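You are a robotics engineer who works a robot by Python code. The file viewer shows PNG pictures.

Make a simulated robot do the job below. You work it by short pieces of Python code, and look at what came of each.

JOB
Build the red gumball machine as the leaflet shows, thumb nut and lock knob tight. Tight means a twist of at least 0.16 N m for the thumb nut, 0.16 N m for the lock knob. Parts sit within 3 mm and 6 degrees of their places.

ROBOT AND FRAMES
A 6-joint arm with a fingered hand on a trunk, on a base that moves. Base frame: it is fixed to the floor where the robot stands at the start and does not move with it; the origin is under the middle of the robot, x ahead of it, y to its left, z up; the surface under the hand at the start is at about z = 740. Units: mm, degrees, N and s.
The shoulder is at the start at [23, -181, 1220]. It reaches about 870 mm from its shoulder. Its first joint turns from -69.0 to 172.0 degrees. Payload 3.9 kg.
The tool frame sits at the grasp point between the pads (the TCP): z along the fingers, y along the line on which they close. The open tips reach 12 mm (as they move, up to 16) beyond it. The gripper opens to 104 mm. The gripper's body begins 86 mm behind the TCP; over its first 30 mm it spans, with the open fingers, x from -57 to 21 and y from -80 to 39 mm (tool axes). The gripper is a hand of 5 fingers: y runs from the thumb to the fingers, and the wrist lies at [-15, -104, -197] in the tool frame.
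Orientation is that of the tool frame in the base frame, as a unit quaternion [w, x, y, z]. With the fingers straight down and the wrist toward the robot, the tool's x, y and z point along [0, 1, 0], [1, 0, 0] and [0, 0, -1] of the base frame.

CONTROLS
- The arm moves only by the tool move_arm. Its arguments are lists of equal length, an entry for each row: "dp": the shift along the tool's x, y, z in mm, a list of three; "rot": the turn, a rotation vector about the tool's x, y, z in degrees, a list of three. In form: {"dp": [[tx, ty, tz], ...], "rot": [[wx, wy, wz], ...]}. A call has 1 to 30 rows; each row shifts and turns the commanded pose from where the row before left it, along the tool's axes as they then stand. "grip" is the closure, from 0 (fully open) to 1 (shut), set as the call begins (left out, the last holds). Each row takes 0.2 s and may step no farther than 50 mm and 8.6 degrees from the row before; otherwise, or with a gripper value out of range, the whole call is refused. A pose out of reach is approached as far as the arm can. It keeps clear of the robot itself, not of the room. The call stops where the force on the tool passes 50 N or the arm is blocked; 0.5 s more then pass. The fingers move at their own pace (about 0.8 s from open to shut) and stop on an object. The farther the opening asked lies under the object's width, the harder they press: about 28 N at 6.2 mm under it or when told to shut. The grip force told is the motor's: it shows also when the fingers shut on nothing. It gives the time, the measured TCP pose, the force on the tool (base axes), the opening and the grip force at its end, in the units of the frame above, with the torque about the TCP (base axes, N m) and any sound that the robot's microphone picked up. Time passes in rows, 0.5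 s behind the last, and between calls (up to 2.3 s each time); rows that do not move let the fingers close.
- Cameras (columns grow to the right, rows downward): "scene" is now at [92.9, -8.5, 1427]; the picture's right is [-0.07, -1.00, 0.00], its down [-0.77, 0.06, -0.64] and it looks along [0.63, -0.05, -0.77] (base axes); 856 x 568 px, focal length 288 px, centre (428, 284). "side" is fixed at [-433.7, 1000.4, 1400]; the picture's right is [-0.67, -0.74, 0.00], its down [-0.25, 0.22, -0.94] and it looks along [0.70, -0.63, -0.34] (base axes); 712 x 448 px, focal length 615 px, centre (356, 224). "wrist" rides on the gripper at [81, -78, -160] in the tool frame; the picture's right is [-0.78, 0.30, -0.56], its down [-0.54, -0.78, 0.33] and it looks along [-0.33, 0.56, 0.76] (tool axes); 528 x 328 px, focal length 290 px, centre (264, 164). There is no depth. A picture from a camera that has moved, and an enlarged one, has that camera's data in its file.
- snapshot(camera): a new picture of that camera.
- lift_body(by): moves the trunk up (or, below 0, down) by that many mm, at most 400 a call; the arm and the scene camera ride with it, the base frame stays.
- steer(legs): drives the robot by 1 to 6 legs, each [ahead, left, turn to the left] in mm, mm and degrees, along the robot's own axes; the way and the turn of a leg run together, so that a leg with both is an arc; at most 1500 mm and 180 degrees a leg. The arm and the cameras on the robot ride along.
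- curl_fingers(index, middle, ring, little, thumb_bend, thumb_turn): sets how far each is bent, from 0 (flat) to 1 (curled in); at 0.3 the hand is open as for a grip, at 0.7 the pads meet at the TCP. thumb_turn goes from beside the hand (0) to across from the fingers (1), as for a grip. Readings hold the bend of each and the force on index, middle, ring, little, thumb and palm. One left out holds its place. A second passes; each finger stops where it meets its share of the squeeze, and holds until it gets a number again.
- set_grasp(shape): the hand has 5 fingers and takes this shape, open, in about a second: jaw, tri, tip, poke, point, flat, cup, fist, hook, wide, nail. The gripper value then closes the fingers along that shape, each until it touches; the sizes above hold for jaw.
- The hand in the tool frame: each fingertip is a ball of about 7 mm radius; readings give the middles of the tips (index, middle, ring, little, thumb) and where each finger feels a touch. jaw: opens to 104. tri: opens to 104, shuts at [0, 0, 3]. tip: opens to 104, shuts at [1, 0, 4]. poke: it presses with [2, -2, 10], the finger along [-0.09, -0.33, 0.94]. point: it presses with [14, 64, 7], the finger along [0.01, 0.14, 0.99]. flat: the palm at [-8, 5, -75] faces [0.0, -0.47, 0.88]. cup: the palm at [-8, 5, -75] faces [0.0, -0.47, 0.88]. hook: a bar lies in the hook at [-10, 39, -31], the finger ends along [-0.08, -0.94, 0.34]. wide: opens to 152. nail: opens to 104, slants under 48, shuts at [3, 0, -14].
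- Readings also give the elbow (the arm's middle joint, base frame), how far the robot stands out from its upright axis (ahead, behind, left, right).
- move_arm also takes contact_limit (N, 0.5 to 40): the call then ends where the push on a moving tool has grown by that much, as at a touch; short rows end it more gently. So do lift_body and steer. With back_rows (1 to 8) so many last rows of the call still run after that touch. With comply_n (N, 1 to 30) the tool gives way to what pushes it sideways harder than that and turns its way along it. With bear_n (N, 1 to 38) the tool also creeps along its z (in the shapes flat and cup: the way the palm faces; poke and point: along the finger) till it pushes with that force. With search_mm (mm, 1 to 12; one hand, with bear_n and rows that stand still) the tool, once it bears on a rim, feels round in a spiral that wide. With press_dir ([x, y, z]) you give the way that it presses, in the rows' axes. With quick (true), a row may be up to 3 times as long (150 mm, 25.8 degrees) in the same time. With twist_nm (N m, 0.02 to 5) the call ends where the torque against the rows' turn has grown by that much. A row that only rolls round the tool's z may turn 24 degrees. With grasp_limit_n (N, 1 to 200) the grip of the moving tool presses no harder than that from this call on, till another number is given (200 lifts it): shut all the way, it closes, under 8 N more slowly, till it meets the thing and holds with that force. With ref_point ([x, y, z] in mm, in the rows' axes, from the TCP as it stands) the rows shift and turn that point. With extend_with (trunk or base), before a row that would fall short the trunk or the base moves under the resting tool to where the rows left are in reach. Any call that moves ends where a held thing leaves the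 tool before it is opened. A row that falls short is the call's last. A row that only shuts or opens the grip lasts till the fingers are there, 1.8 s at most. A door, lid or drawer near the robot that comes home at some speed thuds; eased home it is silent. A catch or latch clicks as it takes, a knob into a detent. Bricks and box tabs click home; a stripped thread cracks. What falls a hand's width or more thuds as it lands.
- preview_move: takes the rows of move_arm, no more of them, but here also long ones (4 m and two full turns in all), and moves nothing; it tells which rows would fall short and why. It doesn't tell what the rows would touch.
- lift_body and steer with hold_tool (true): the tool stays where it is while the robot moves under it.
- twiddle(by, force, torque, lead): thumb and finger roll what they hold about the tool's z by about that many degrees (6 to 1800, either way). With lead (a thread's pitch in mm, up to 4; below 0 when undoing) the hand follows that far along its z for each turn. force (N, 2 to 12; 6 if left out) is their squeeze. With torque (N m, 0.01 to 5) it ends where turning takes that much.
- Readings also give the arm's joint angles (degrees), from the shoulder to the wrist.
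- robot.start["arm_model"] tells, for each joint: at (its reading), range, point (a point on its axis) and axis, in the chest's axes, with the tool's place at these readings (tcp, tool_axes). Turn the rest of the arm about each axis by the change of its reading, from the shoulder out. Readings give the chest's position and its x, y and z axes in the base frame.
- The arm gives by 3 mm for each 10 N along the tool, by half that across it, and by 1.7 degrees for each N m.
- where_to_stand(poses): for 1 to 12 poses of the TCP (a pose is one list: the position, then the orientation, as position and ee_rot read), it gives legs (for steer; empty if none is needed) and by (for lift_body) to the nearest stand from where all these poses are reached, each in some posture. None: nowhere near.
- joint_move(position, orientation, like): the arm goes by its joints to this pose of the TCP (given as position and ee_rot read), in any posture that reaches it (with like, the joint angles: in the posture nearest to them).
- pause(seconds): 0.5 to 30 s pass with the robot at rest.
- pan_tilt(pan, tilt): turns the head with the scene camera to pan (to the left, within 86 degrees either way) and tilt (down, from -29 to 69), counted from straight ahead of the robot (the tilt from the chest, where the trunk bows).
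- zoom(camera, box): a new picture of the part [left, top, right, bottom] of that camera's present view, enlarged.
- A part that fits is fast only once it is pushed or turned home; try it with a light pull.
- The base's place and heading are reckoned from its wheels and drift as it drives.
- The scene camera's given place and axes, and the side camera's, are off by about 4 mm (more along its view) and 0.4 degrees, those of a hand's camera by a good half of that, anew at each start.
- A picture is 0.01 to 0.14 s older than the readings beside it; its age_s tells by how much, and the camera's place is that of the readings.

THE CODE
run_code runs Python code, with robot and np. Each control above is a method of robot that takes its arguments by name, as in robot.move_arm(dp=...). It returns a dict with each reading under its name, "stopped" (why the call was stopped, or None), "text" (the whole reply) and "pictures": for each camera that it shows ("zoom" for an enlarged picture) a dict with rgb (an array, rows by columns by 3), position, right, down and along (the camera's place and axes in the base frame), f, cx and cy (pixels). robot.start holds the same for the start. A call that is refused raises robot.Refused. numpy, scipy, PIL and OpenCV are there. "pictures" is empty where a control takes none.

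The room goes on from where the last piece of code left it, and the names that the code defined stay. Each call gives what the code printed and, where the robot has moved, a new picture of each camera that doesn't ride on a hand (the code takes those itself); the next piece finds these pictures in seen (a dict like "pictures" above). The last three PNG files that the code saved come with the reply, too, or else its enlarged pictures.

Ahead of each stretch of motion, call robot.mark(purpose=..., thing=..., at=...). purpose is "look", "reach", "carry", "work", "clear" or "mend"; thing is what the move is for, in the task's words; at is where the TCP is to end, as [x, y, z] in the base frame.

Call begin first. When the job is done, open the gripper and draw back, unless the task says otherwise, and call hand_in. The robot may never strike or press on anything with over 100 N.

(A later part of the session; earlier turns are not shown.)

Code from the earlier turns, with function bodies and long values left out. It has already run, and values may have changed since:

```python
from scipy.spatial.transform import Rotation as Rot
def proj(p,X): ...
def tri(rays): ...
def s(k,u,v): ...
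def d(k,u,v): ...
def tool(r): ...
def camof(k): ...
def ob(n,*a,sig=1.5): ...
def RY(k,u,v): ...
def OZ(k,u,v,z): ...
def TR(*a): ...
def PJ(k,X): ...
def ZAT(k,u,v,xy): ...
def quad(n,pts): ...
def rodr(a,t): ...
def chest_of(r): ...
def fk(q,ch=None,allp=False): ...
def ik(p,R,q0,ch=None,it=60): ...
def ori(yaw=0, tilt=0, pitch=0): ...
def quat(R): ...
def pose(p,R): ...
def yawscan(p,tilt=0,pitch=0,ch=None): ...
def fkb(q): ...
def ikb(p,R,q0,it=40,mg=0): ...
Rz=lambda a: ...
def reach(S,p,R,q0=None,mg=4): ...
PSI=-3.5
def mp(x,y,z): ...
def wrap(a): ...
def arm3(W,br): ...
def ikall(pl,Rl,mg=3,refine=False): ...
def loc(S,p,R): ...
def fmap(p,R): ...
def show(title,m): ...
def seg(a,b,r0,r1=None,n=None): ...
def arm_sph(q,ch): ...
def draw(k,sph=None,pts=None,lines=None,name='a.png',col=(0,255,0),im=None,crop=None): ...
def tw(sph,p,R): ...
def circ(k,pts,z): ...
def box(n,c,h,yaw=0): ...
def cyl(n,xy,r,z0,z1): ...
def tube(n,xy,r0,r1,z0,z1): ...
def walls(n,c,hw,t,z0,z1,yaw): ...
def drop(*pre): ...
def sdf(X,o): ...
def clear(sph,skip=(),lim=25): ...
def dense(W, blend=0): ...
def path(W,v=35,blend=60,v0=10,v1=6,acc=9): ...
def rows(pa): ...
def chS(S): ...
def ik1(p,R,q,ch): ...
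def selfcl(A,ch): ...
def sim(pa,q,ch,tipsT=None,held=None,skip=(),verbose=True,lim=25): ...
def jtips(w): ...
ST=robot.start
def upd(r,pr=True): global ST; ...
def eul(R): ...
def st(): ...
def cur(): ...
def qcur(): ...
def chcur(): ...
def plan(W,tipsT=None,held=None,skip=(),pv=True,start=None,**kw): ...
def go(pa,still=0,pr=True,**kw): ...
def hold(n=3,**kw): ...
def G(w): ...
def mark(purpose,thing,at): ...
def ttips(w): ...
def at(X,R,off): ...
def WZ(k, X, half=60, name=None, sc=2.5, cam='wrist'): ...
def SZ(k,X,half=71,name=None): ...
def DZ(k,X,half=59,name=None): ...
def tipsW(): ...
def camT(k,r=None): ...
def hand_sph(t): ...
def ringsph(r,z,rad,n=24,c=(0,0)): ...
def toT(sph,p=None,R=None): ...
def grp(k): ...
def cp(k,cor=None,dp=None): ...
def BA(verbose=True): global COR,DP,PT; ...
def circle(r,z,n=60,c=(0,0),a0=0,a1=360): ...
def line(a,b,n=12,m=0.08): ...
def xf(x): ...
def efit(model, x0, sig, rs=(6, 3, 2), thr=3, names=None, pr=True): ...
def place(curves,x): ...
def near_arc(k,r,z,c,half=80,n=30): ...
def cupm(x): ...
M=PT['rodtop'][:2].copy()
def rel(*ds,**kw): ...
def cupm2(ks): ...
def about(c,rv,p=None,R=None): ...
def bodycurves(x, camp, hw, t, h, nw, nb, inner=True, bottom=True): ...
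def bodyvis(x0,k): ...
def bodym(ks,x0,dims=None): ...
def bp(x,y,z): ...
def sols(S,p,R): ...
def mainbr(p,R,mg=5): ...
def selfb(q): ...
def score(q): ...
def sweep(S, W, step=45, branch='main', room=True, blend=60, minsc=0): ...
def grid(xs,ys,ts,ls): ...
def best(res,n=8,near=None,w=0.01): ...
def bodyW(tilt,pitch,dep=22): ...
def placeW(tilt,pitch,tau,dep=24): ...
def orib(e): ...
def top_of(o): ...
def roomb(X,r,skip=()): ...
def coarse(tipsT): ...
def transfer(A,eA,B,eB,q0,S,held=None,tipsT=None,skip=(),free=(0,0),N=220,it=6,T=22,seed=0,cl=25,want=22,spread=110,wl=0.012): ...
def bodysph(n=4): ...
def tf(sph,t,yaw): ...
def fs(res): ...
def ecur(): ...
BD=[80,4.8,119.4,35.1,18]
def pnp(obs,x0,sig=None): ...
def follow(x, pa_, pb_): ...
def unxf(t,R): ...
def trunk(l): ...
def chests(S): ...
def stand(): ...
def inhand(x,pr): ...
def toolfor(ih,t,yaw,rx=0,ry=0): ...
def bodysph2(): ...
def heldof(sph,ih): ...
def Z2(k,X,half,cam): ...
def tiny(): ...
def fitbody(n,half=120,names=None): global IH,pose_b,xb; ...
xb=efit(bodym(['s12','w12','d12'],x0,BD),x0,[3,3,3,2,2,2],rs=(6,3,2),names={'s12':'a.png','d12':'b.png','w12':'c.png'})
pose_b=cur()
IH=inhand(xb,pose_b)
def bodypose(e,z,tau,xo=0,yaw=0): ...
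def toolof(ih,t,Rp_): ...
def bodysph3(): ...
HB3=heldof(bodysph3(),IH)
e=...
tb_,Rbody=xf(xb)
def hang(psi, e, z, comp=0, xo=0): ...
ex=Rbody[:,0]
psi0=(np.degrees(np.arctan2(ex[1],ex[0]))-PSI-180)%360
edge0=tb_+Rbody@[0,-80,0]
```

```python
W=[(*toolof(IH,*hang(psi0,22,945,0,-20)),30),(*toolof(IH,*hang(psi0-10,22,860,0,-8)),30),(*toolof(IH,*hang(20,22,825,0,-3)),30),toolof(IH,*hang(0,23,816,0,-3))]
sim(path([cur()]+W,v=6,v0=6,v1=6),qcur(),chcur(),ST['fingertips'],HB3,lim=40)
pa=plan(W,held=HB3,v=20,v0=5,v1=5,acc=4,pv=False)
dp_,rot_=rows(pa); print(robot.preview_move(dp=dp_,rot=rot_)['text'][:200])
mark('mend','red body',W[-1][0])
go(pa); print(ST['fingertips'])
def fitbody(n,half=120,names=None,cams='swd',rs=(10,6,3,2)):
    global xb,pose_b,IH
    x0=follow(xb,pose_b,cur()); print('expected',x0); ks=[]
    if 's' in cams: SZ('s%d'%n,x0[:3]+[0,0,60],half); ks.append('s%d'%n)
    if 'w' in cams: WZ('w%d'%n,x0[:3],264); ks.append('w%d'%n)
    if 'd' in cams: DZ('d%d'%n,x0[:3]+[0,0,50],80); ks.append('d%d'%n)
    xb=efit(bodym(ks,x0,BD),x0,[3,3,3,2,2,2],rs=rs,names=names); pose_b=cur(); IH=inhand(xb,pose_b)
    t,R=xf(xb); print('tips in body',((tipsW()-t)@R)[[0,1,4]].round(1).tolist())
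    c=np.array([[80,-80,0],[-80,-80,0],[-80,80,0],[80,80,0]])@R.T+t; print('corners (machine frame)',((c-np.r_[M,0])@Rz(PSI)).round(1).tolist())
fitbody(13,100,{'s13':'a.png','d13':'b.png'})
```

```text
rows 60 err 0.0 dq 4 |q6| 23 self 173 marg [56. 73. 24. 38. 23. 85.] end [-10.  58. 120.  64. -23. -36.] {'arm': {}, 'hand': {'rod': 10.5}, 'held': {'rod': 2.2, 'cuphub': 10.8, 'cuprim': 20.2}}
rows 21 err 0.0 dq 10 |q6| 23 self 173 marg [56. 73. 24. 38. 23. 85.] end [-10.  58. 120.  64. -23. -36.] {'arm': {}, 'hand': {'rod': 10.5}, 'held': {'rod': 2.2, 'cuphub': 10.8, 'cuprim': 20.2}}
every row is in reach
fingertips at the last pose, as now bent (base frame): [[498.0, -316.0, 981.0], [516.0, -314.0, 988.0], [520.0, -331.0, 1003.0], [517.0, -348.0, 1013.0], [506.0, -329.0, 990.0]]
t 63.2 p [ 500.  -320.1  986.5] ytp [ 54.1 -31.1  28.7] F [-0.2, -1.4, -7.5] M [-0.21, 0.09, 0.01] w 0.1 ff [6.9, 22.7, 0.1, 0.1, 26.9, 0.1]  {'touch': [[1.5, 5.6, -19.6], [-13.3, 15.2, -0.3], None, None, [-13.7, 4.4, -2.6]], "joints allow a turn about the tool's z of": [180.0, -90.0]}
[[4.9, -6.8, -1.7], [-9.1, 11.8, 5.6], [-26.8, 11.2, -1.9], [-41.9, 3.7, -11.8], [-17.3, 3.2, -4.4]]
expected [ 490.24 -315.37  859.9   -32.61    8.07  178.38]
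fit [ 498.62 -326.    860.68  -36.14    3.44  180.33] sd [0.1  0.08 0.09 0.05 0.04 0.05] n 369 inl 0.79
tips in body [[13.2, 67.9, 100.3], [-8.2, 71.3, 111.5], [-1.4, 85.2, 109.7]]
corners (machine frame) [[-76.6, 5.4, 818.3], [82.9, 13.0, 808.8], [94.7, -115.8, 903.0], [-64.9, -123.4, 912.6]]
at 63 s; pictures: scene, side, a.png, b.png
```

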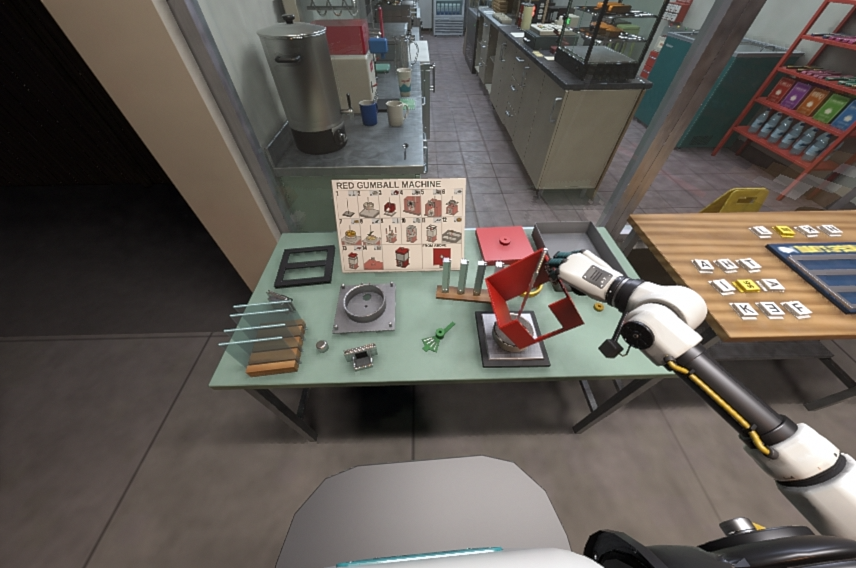

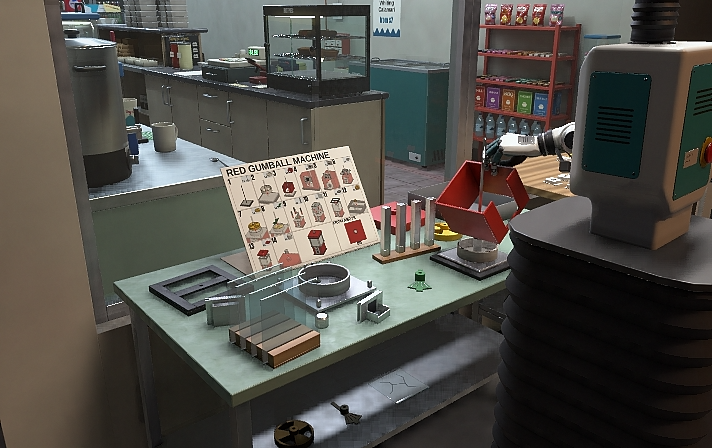

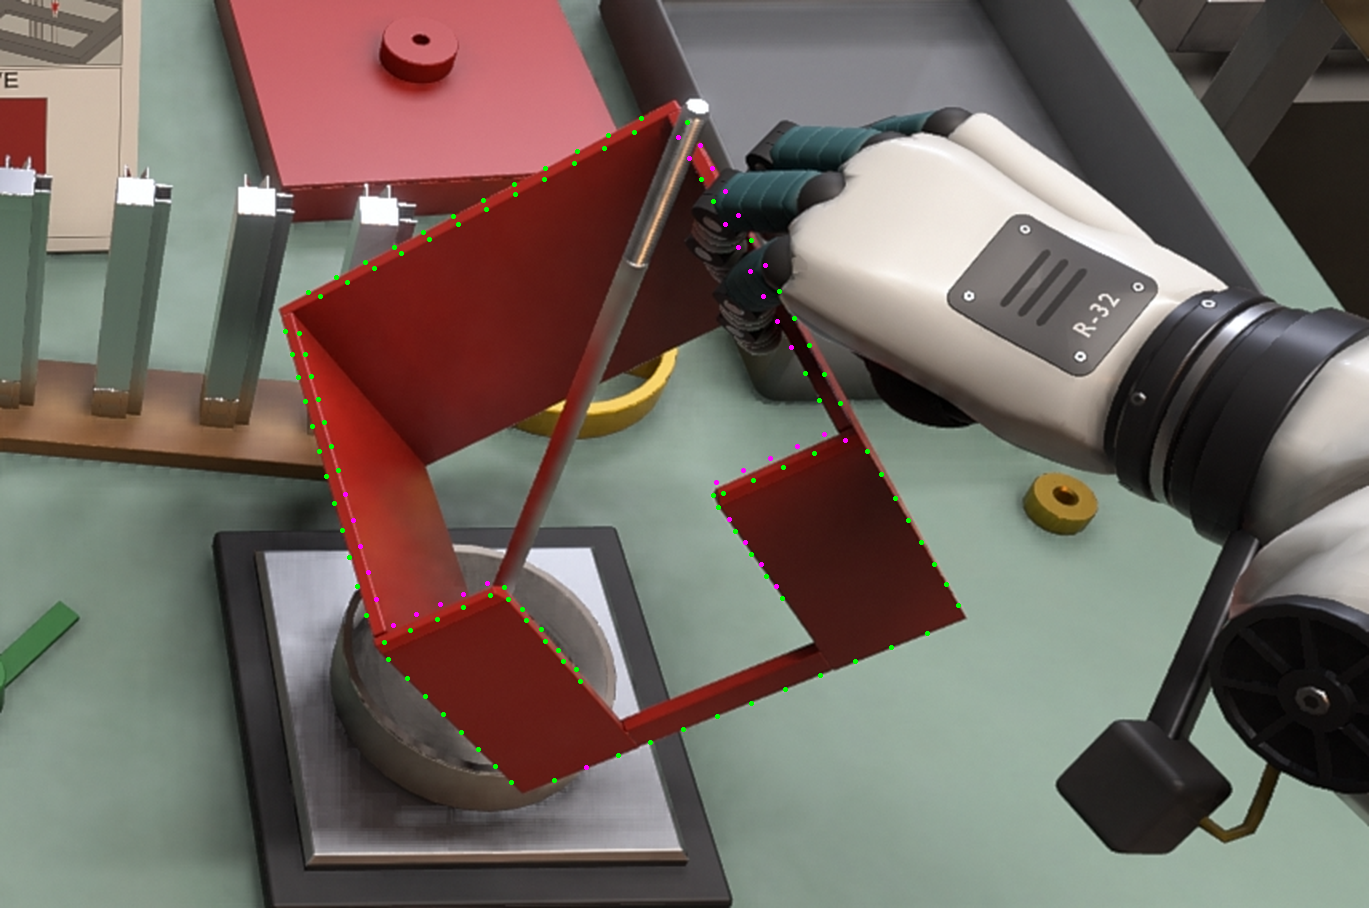

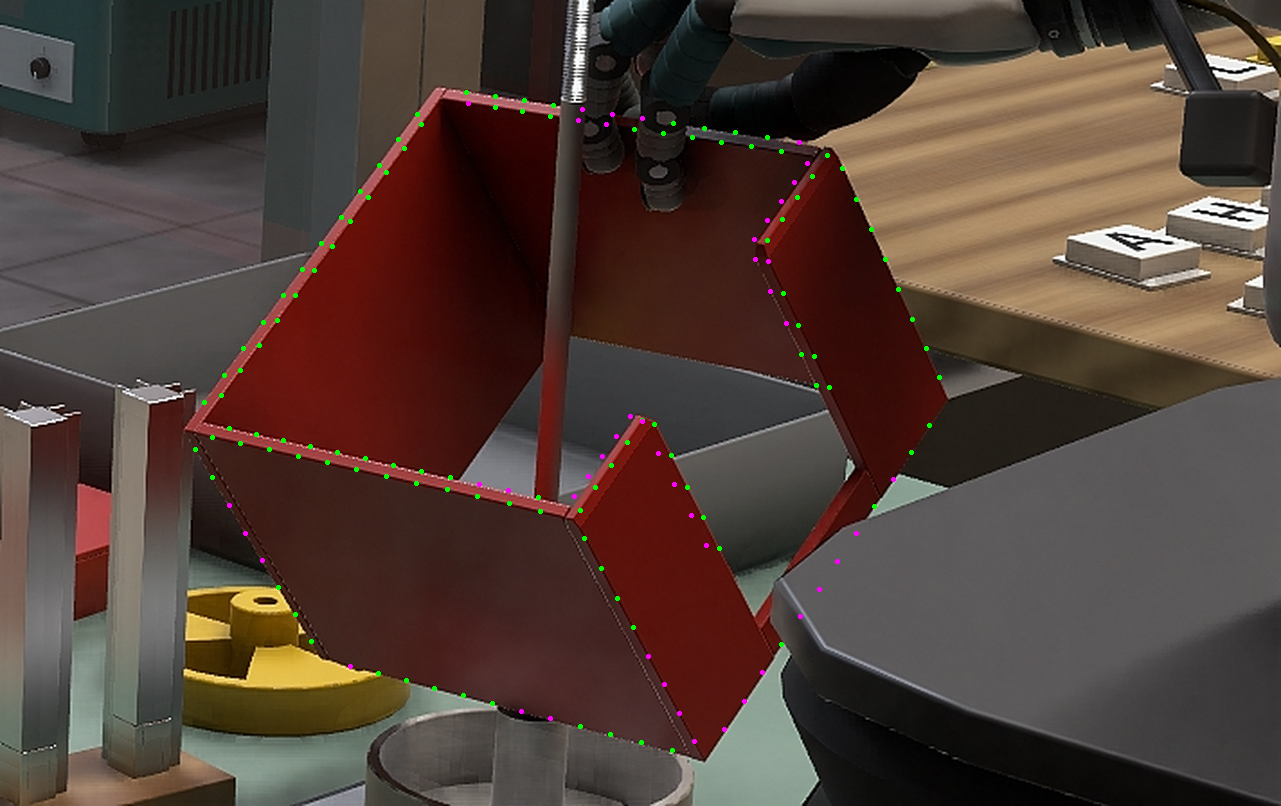

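```python
tb_,Rbody=xf(xb); p,R=cur(); gp=tb_+Rbody@np.array([-3,78,109]); edge=tb_+Rbody@np.array([-5,-80,0]); ax=Rz(PSI+2.7)@np.array([1.,0,0]); print(edge,gp)
W=[]
for k,a in enumerate([0,7,14,21,28]):
    g2=edge+Rot.from_rotvec(ax*np.radians(a)).apply(gp-edge)+[0,0,810.5-edge[2]]+Rz(PSI)@np.array([-0.5*k,0.75*k,0]); W.append((p+g2-gp,R,6))
print([w[0].round().tolist() for w in W])
pa=plan(W,v=10,v0=3,v1=4,acc=3,pv=False)
T=[(W[-1][0]+Rz(PSI)@np.array([0,dy,dz]),R) for dy,dz in [(8,-5),(8,-25),(50,-28),(50,-57),(68,-62),(68,-75)]]
o=sim(path([W[-1][:2]]+T,blend=0,v=8),sim(pa,qcur(),chcur(),verbose=False)['q'],chcur(),ST['fingertips']); print(o['Q'][::4,[1,3,4]].round().tolist())
```

```text
[ 501.68 -261.45  813.25] [ 509.61 -324.79  994.29]
[[500.0, -320.0, 984.0], [499.0, -341.0, 975.0], [499.0, -360.0, 963.0], [498.0, -378.0, 949.0], [497.0, -395.0, 933.0]]
rows 11 err 0.0 dq 7 |q6| 15 self 186 marg [53. 79. 24. 48. 91. 90.] end [-11.  68. 104. 116. -19. -82.] {'arm': {}, 'hand': {'rod': 13.9}}
rows 17 err 0.0 dq 6 |q6| 19 self 123 marg [55. 64. 35. 48. 87. 90.] end [ -6.  41. 104.  82. -28. -73.] {'arm': {}, 'hand': {'rod': 20.2}}
[[68.0, 116.0, -19.0], [60.0, 106.0, -22.0], [53.0, 88.0, -23.0], [48.0, 86.0, -26.0], [42.0, 81.0, -28.0]]
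at 63 s; pictures: none, as the robot has not moved
```

```python
go(pa); print(ST['fingertips'])
t0,R0_=tb_,Rbody; Q_=Rot.from_rotvec(ax*np.radians(28)).as_matrix()
xb=unxf(edge+Q_@(t0-edge)+[-2,3,-2.7],Q_@R0_); pose_b=cur()
fitbody(14,100,{'s14':'a.png','d14':'b.png'},rs=(14,10,6,3,2))
```

```text
t 65.8 p [ 497.8 -393.4  933. ] ytp [ 53.7 -30.5  29.7] F [0.1, -0.2, -1.9] M [0.39, 0.03, -0.12] w 0.1 ff [17.6, 16.4, 8.4, 0.1, 27.4, 0.0]  {'touch': [[2.3, -8.1, -0.9], [-13.7, 10.3, 6.8], [-22.3, 14.5, -0.6], None, [-14.0, 3.8, -3.0]], "joints allow a turn about the tool's z of": [10.0, -120.0]}
[[4.4, -4.8, -1.9], [-9.7, 12.0, 5.7], [-26.7, 8.6, -1.7], [-41.9, 3.7, -11.8], [-16.9, 1.9, -3.2]]
expected [ 496.41 -337.7   822.11   -8.17    2.87 -178.97]
fit [ 498.56 -334.92  822.59   -7.15    2.52 -178.84] sd [0.1  0.09 0.06 0.04 0.05 0.04] n 362 inl 0.77
tips in body [[12.9, 71.4, 98.9], [-8.1, 71.0, 108.9], [-0.5, 83.9, 111.8]]
corners (machine frame) [[-76.8, 8.7, 816.4], [82.5, 21.2, 809.0], [95.9, -137.0, 828.8], [-63.5, -149.5, 836.2]]
at 66 s; pictures: scene, side, a.png, b.png
```

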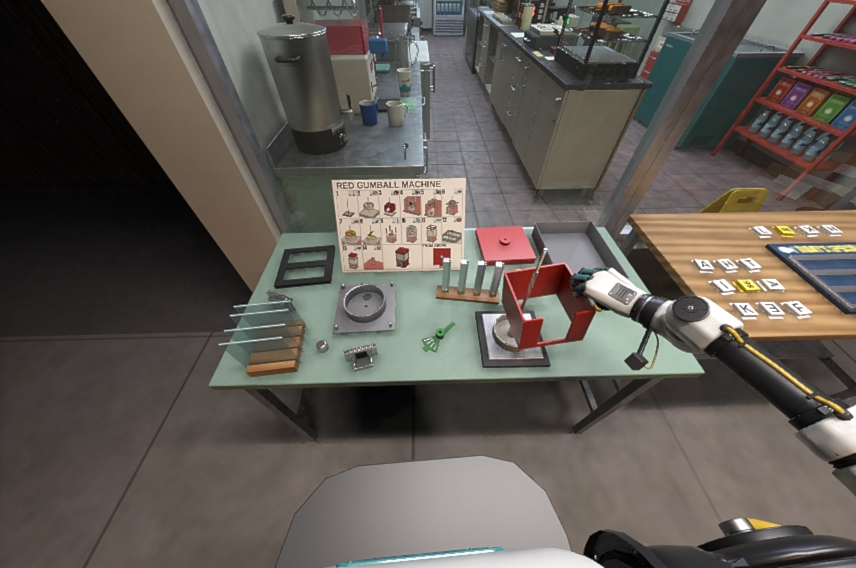

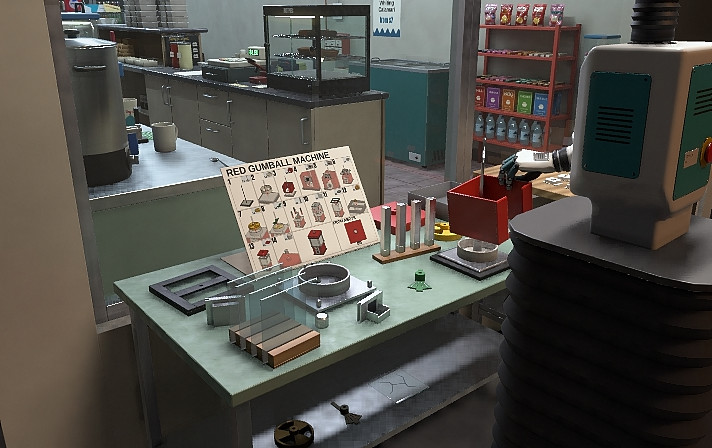

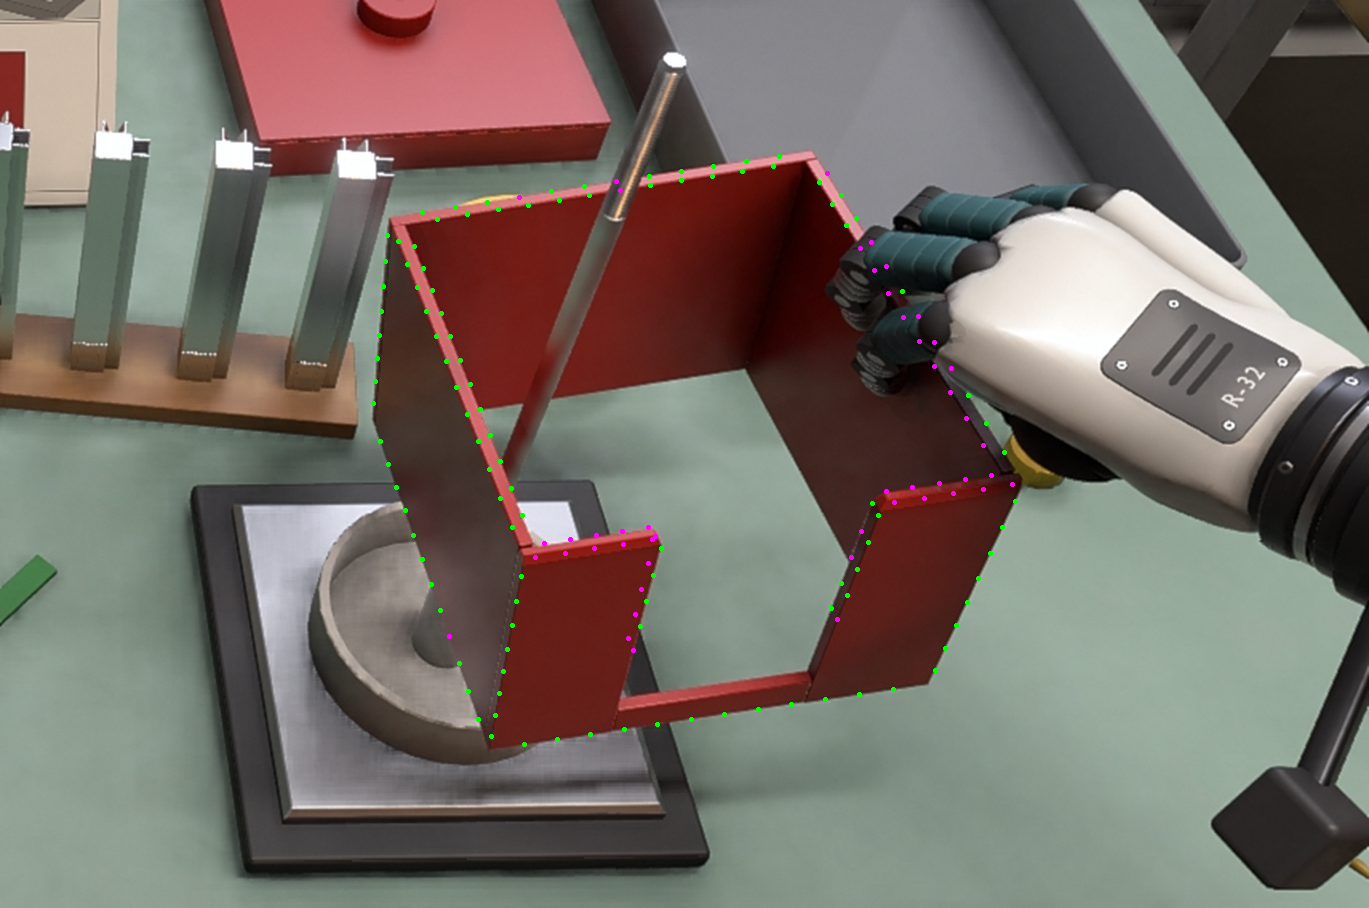

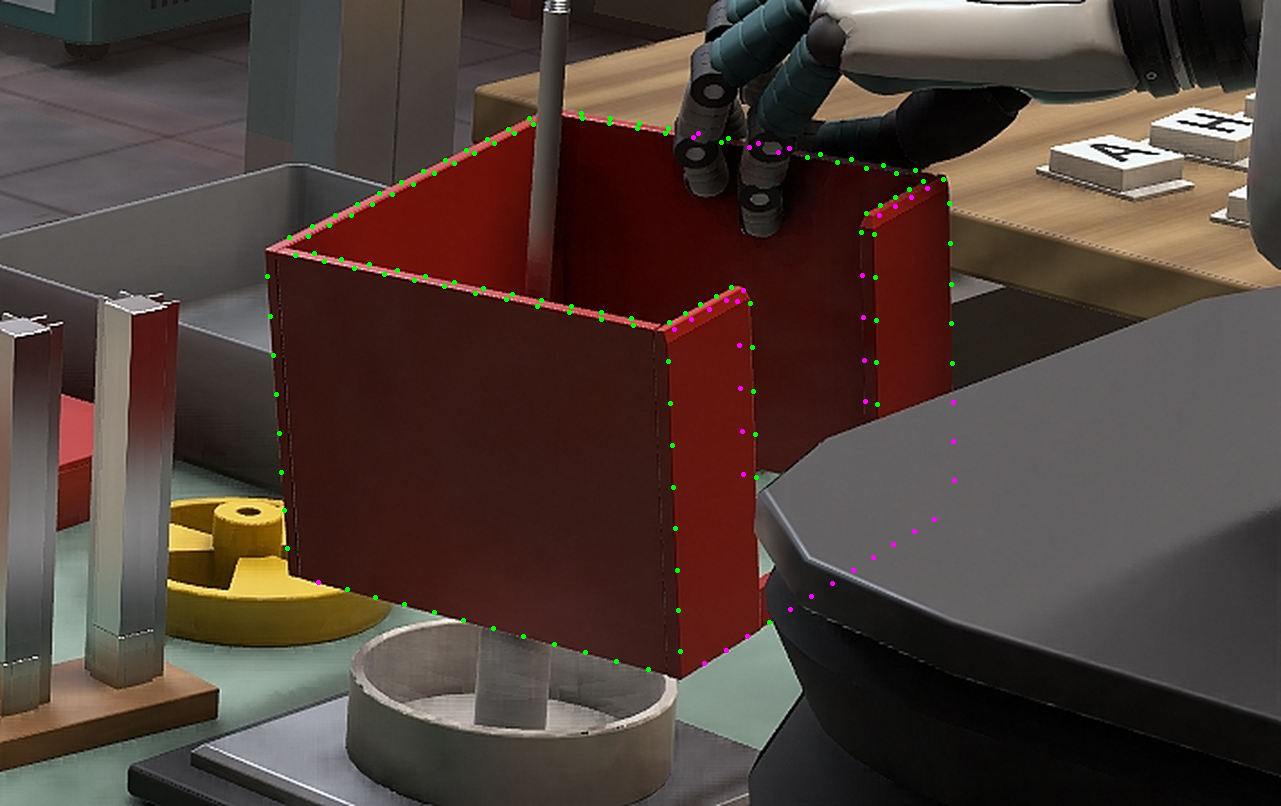

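```python
GB=np.array([-3,78,110.])
def gripat(e,z,tau,xo=0):
    t,R=bodypose(e,z,tau,xo); return t+R@GB
def mf(X): return (np.array(X)-np.r_[M,0])@Rz(PSI)
tb_,Rbody=xf(xb); p,R=cur(); gp=tb_+Rbody@GB; print(mf(gp))
def handto(g,Q): return g+Q@(p-gp),Q@R
def Qc(yaw,ry,rx=0): return Rz(PSI)@Rot.from_euler('zyx',[yaw,ry,rx],degrees=True).as_matrix()@Rz(-PSI)
W=[(*handto(gripat(17,800,11,9),Qc(-1.5,-1,2)),5),(*handto(gripat(20,791,10,5),Qc(-3,-2,3)),5),handto(gripat(44,791,7,0),Qc(-4.5,-2.5,4))]
print([mf(w[0]).round().tolist() for w in W],mf(p))
pa=plan(W,v=6,v0=3,v1=3,acc=3,pv=False)
go(pa); print(ST['fingertips'])
xb=unxf(*bodypose(44,791,7)); pose_b=cur()
fitbody(15,100,{'s15':'a.png'},rs=(14,10,6,3,2))
```

```text
[  23.   -127.06  941.13]
[[2.0, -112.0, 930.0], [-2.0, -111.0, 919.0], [-7.0, -93.0, 911.0]] [  12.34 -122.54  933.  ]
rows 9 err 0.0 dq 8 |q6| 8 self 210 marg [49. 76. 35. 24. 97. 69.] end [-17.  65. 109. 123.  -8. -89.] {'arm': {}, 'hand': {}}
t 68.4 p [ 480.4 -366.9  912.5] ytp [ 50.  -31.5  33.5] F [-2.3, -9.7, 6.4] M [0.25, -0.12, -0.1] w 0.1 ff [8.1, 13.8, 5.6, 0.0, 30.6, 0.0]  {'touch': [[1.8, -9.1, -2.2], [-14.4, 9.2, 5.2], [-22.7, 12.1, -1.6], None, [-14.6, 3.0, -3.7]], "joints allow a turn about the tool's z of": [0.0, -140.0]}
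[[6.3, -6.0, -2.1], [-10.9, 12.4, 6.3], [-29.1, 8.9, -1.1], [-42.1, 1.9, -13.1], [-18.1, 1.0, -2.8]]
expected [ 490.8  -305.67  800.75   -6.99    0.43  176.5 ]
fit [ 491.15 -310.78  803.19   -7.21    0.66  175.43] sd [0.09 0.07 0.06 0.03 0.05 0.04] n 384 inl 0.81
tips in body [[14.1, 69.2, 96.8], [-9.7, 70.1, 108.5], [-1.7, 84.1, 110.0]]
corners (machine frame) [[-77.8, 40.4, 793.2], [82.1, 37.4, 793.0], [79.2, -121.3, 813.2], [-80.8, -118.3, 813.4]]
at 68 s; pictures: scene, side, a.png
```

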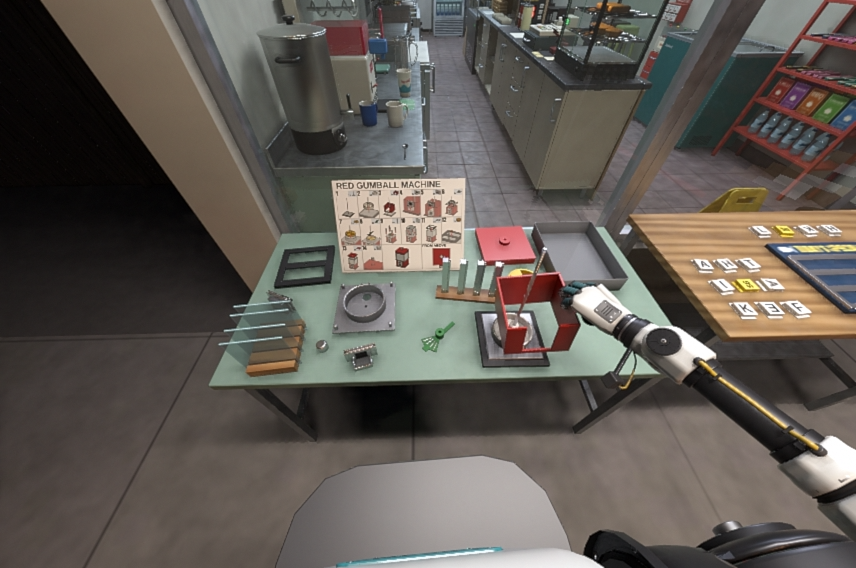

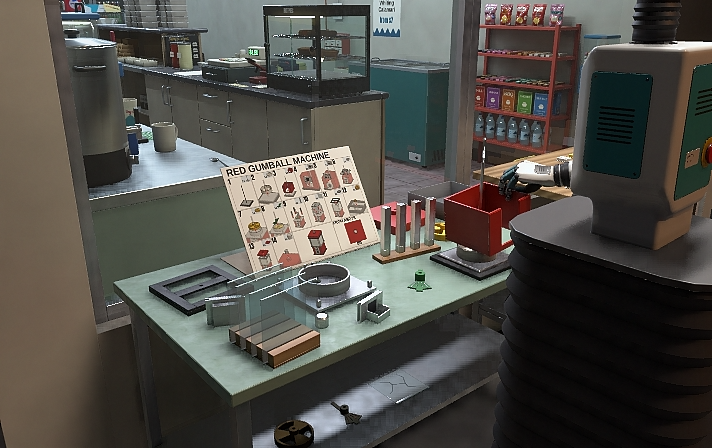

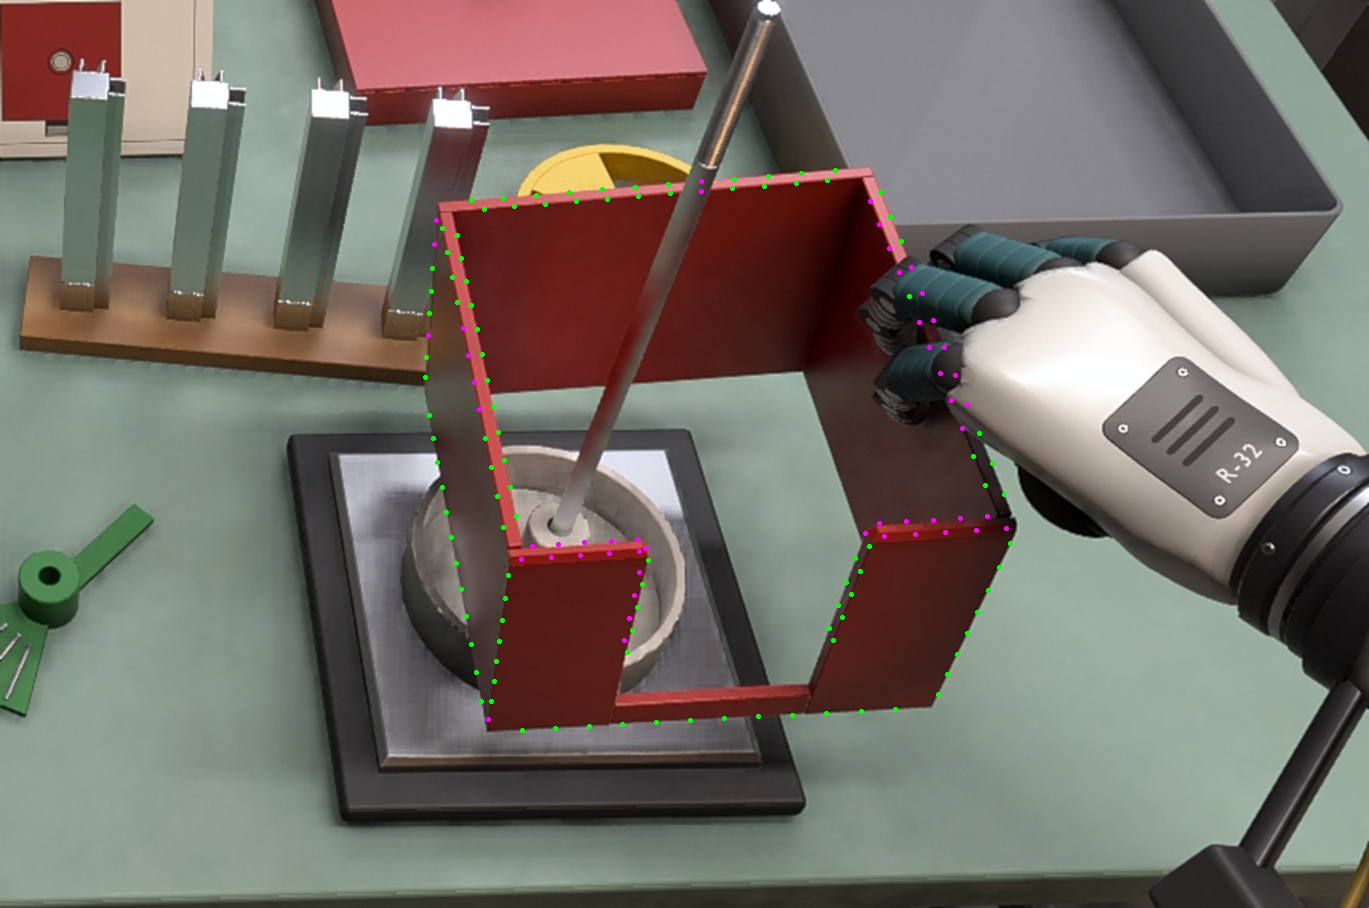

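```python
print('base',[mf(OZ('s15',*a,761.8)).round(1).tolist() for a in [(389,755),(754,752),(338,455)]])
tb_,Rbody=xf(xb); p,R=cur(); gp=tb_+Rbody@GB; print(mf(gp))
off=Rz(PSI)@np.array([0,-3,0])  # the arm's give under the push
W=[(*handto(gripat(40,792.5,0,0),Qc(0.3,0,0)),5),(*handto(gripat(57,792.5,-2,0),Qc(0.6,0,0)),5),(*handto(gripat(60,763,4,0),Qc(1,0,0)),4),handto(gripat(67,763,3,0),Qc(1,0,0))]
print([mf(w[0]).round().tolist() for w in W],mf(p))
pa=plan(W,v=6,v0=3,v1=3,acc=3,pv=False)
go(pa); print(ST['fingertips'])
xb=unxf(*bodypose(65,763,3)); pose_b=cur()
fitbody(16,100,{'s16':'a.png'},rs=(14,10,6,3,2))
```

```text
base [[-70.8, 71.3, 761.8], [-71.6, -70.7, 761.8], [71.6, 71.7, 761.8]]
[   2.64 -104.05  922.14]
[[-6.0, -111.0, 893.0], [-6.0, -98.0, 887.0], [-6.0, -83.0, 874.0], [-6.0, -78.0, 871.0]] [ -6.65 -97.15 912.5 ]
rows 11 err 0.0 dq 8 |q6| 8 self 159 marg [49. 74. 34. 34. 99. 73.] end [-13.  51. 106. 101. -16. -81.] {'arm': {}, 'hand': {}}
t 71.1 p [ 481.3 -345.3  869.9] ytp [ 50.8 -31.2  33.4] F [0.0, -2.3, -1.7] M [0.32, -0.06, -0.04] w 0.1 ff [13.9, 15.9, 0.0, 0.1, 32.4, 0.0]  {'touch': [[2.3, -8.1, -1.2], [-15.1, 8.9, 6.1], None, None, [-14.8, 3.3, -1.7]], "joints allow a turn about the tool's z of": [10.0, -130.0]}
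[[4.7, -4.9, -0.9], [-11.4, 10.9, 6.3], [-27.8, 4.5, -1.3], [-43.4, 1.9, -13.4], [-18.5, 0.0, -3.0]]
expected [ 492.06 -285.2   767.19   -2.99    0.18  176.5 ]
fit [ 492.03 -278.17  765.45   -1.67    0.03  176.36] sd [0.11 0.08 0.06 0.04 0.04 0.04] n 357 inl 0.72
tips in body [[11.8, 70.6, 98.4], [-9.4, 71.3, 108.8], [-1.4, 84.7, 112.2]]
corners (machine frame) [[-80.3, 72.3, 763.0], [79.7, 71.9, 763.2], [79.3, -88.0, 767.9], [-80.7, -87.6, 767.7]]
at 71 s; pictures: scene, side, a.png
```

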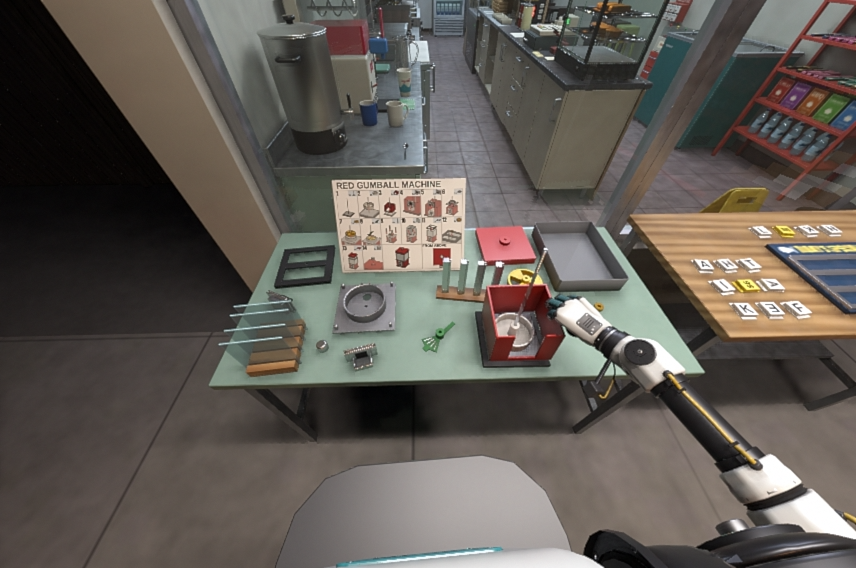

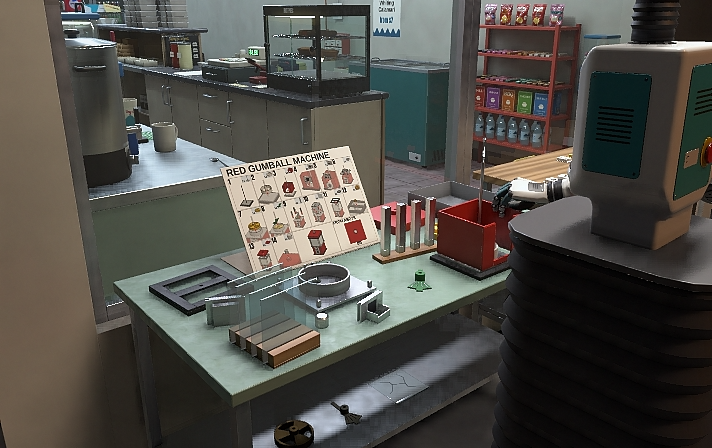

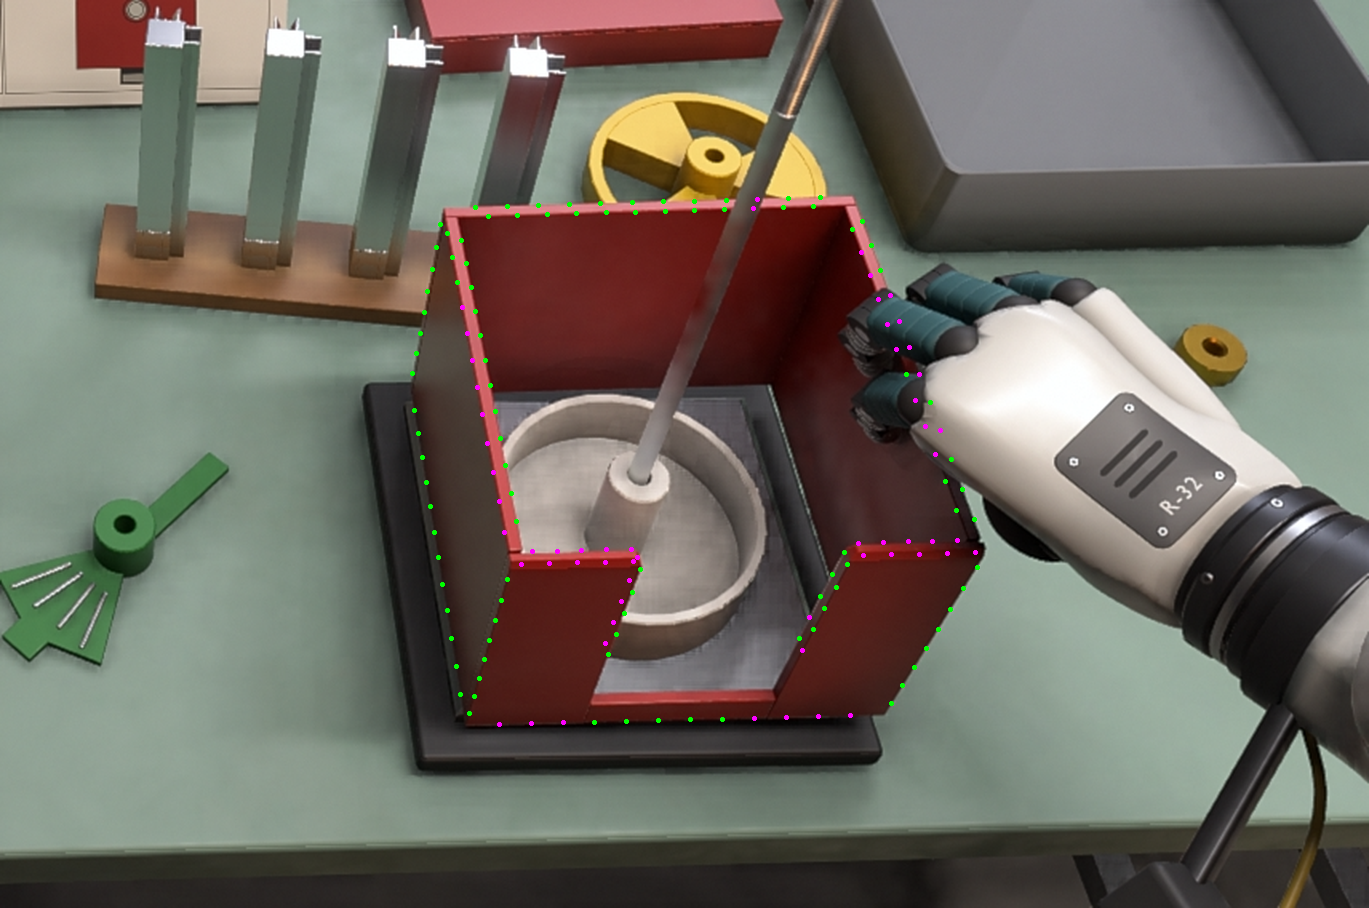

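```python
v=lambda x,y,z:Rz(PSI)@np.array([x,y,z],float)
pa=rel((*v(0,-3,-10),3),(*v(0.3,7.5,-2),2),v(0,1.5,-2),v=4,v0=3,v1=2,acc=2)
go(pa,still=1); print(ST['fingertips'])
xb=unxf(*bodypose(80,754.5,0)); pose_b=cur()
fitbody(17,100,{'s17':'a.png','d17':'b.png'},rs=(10,6,3,2))
```

```text
t 72.7 p [ 481.9 -340.4  857.5] ytp [ 50.9 -31.6  33.5] F [-1.2, -2.6, 2.2] M [0.23, -0.04, -0.01] w 0.1 ff [12.0, 15.9, 0.0, 0.0, 32.5, 0.0]  {'touch': [[2.0, -8.6, -0.9], [-14.7, 9.0, 5.9], None, None, [-14.7, 2.5, -1.0]], "joints allow a turn about the tool's z of": [10.0, -130.0]}
[[4.7, -4.9, -0.9], [-11.6, 12.0, 7.2], [-27.8, 4.5, -1.3], [-41.8, 1.1, -12.4], [-18.5, 0.0, -3.0]]
expected [ 492.97 -270.33  754.5    -0.      0.    176.5 ]
fit [ 492.74 -269.73  755.22   -0.05   -0.04  176.59] sd [0.11 0.11 0.07 0.04 0.05 0.05] n 340 inl 0.73
tips in body [[12.0, 71.2, 98.1], [-10.4, 71.1, 108.8], [-1.1, 85.1, 112.4]]
corners (machine frame) [[-80.4, 80.5, 755.1], [79.6, 80.7, 755.2], [79.9, -79.3, 755.4], [-80.1, -79.5, 755.2]]
at 73 s; pictures: scene, side, a.png, b.png
```

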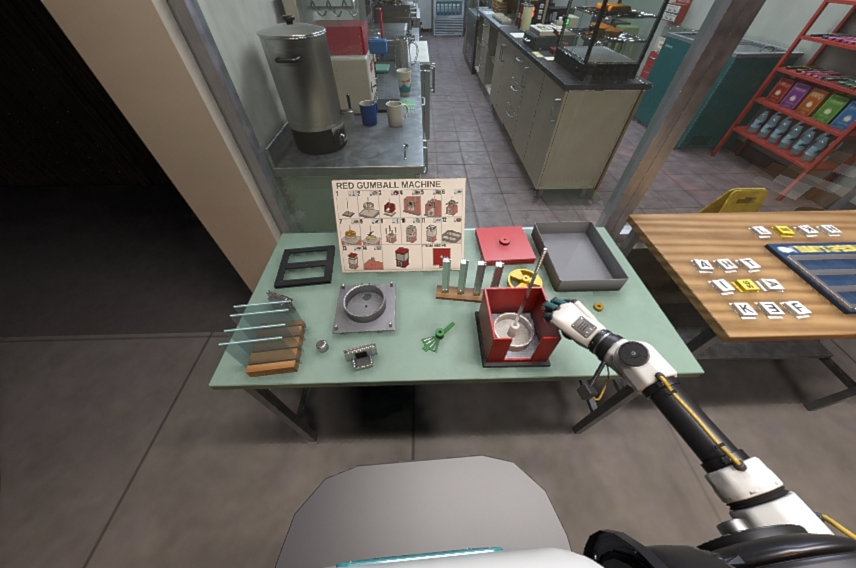

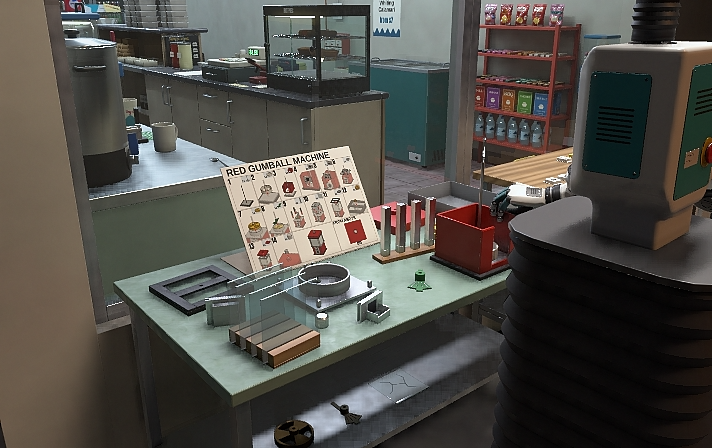

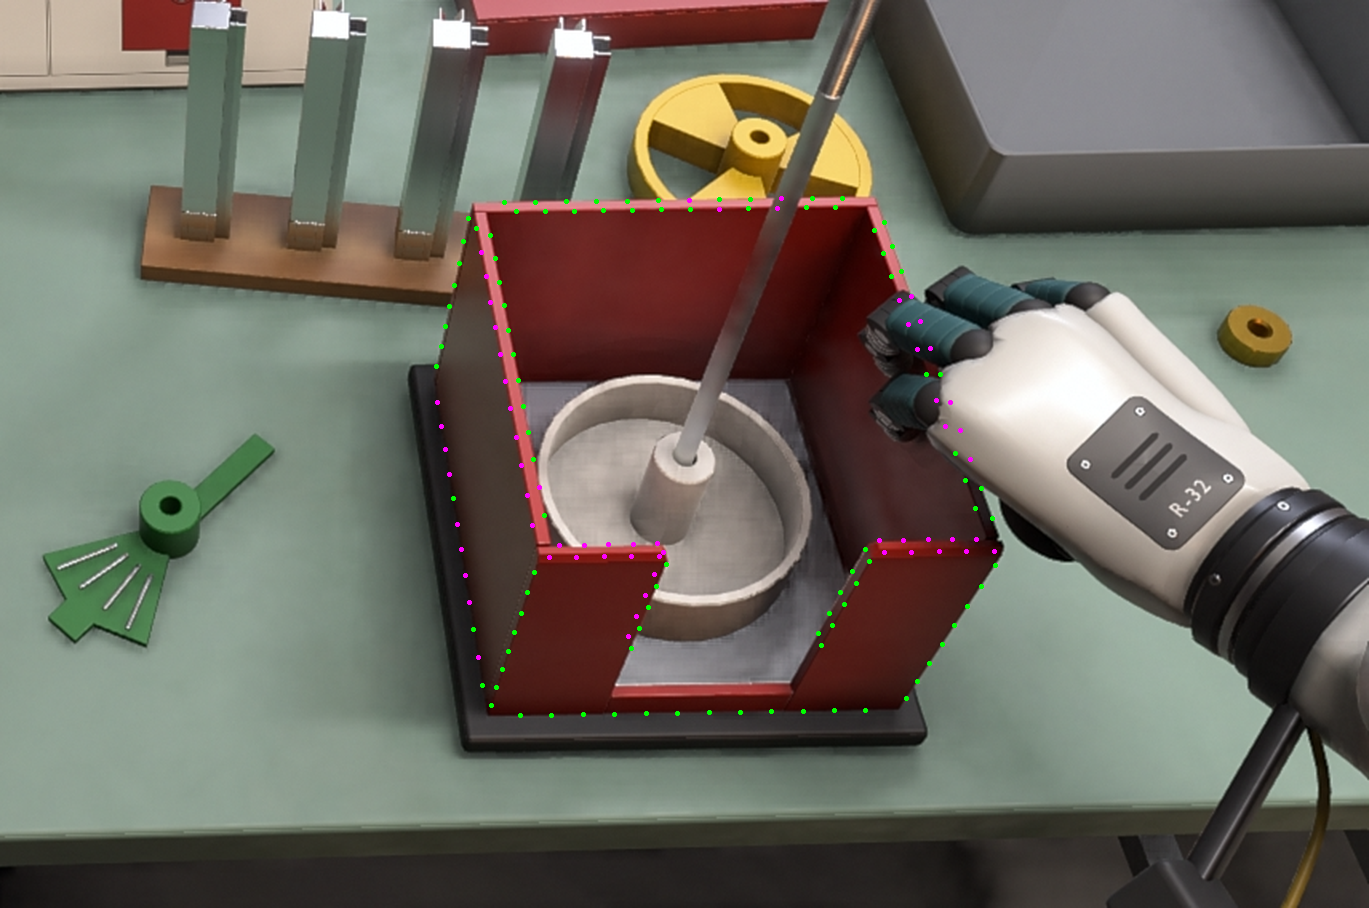

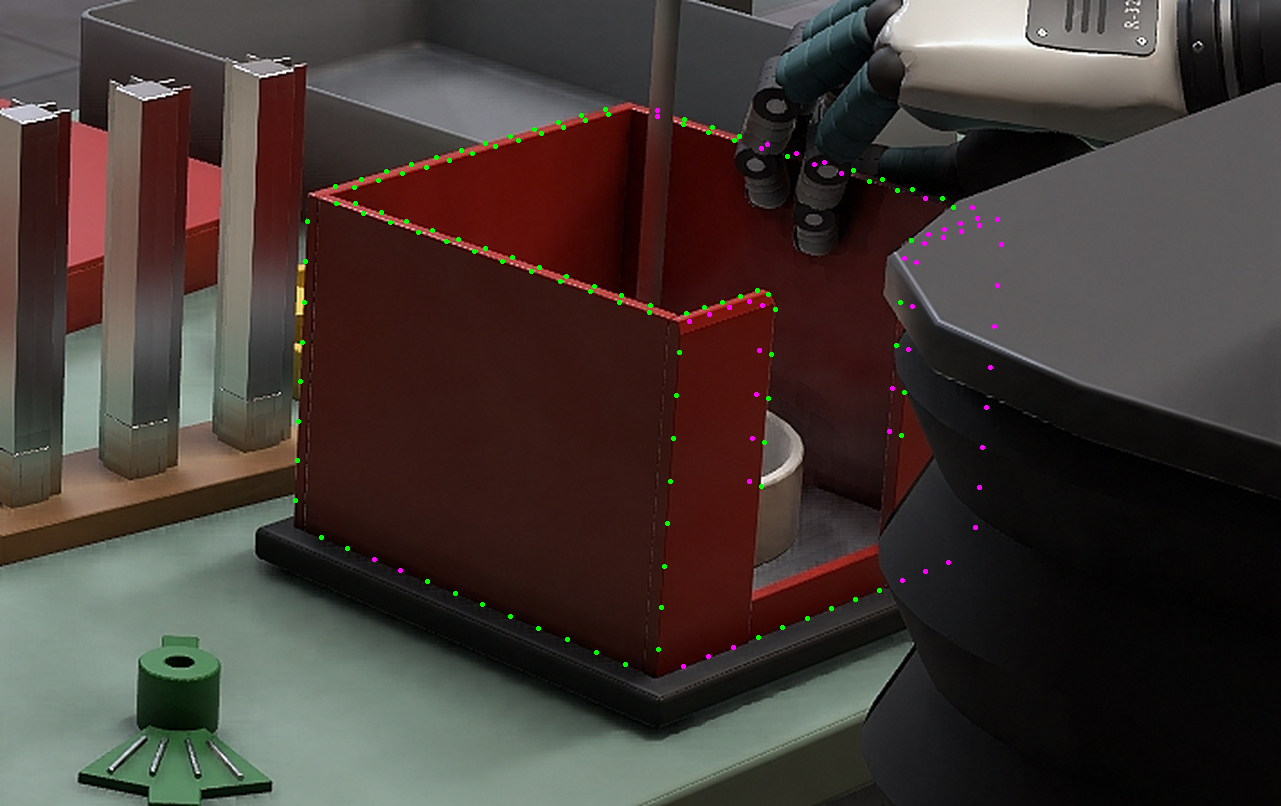

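```python
BZ=755.0; BT=BZ+119.6
def bodyenv():
    drop('body')
    for i in (0,1,3):
        a=PSI+90*i; box('body%d'%i,[*(M+77.5*np.array([np.cos(np.radians(a)),np.sin(np.radians(a))])),(BZ+BT)/2],[2.5,80,60],a)
    for sg in (1,-1): box('bodyf%d'%sg,mp(-77.5,sg*57.5,(BZ+BT)/2),[2.5,22.5,60],PSI)
bodyenv()
print('notch floor',ZAT('s17',700,697,mp(-80,0,0)),ZAT('s17',700,686,mp(-75,0,0)))
SZ('s18',[465,147,760],40,'a.png'); DZ('d18',[465,147,760],40,'b.png'); DZ('d18m',[660,400,770],45,'c.png')
```

```text
notch floor (np.float64(767.4483230698511), np.float64(0.6598334071842342)) (np.float64(767.7869776507229), np.float64(0.4064302919896933))
at 73 s; pictures: a.png, b.png, c.png
```

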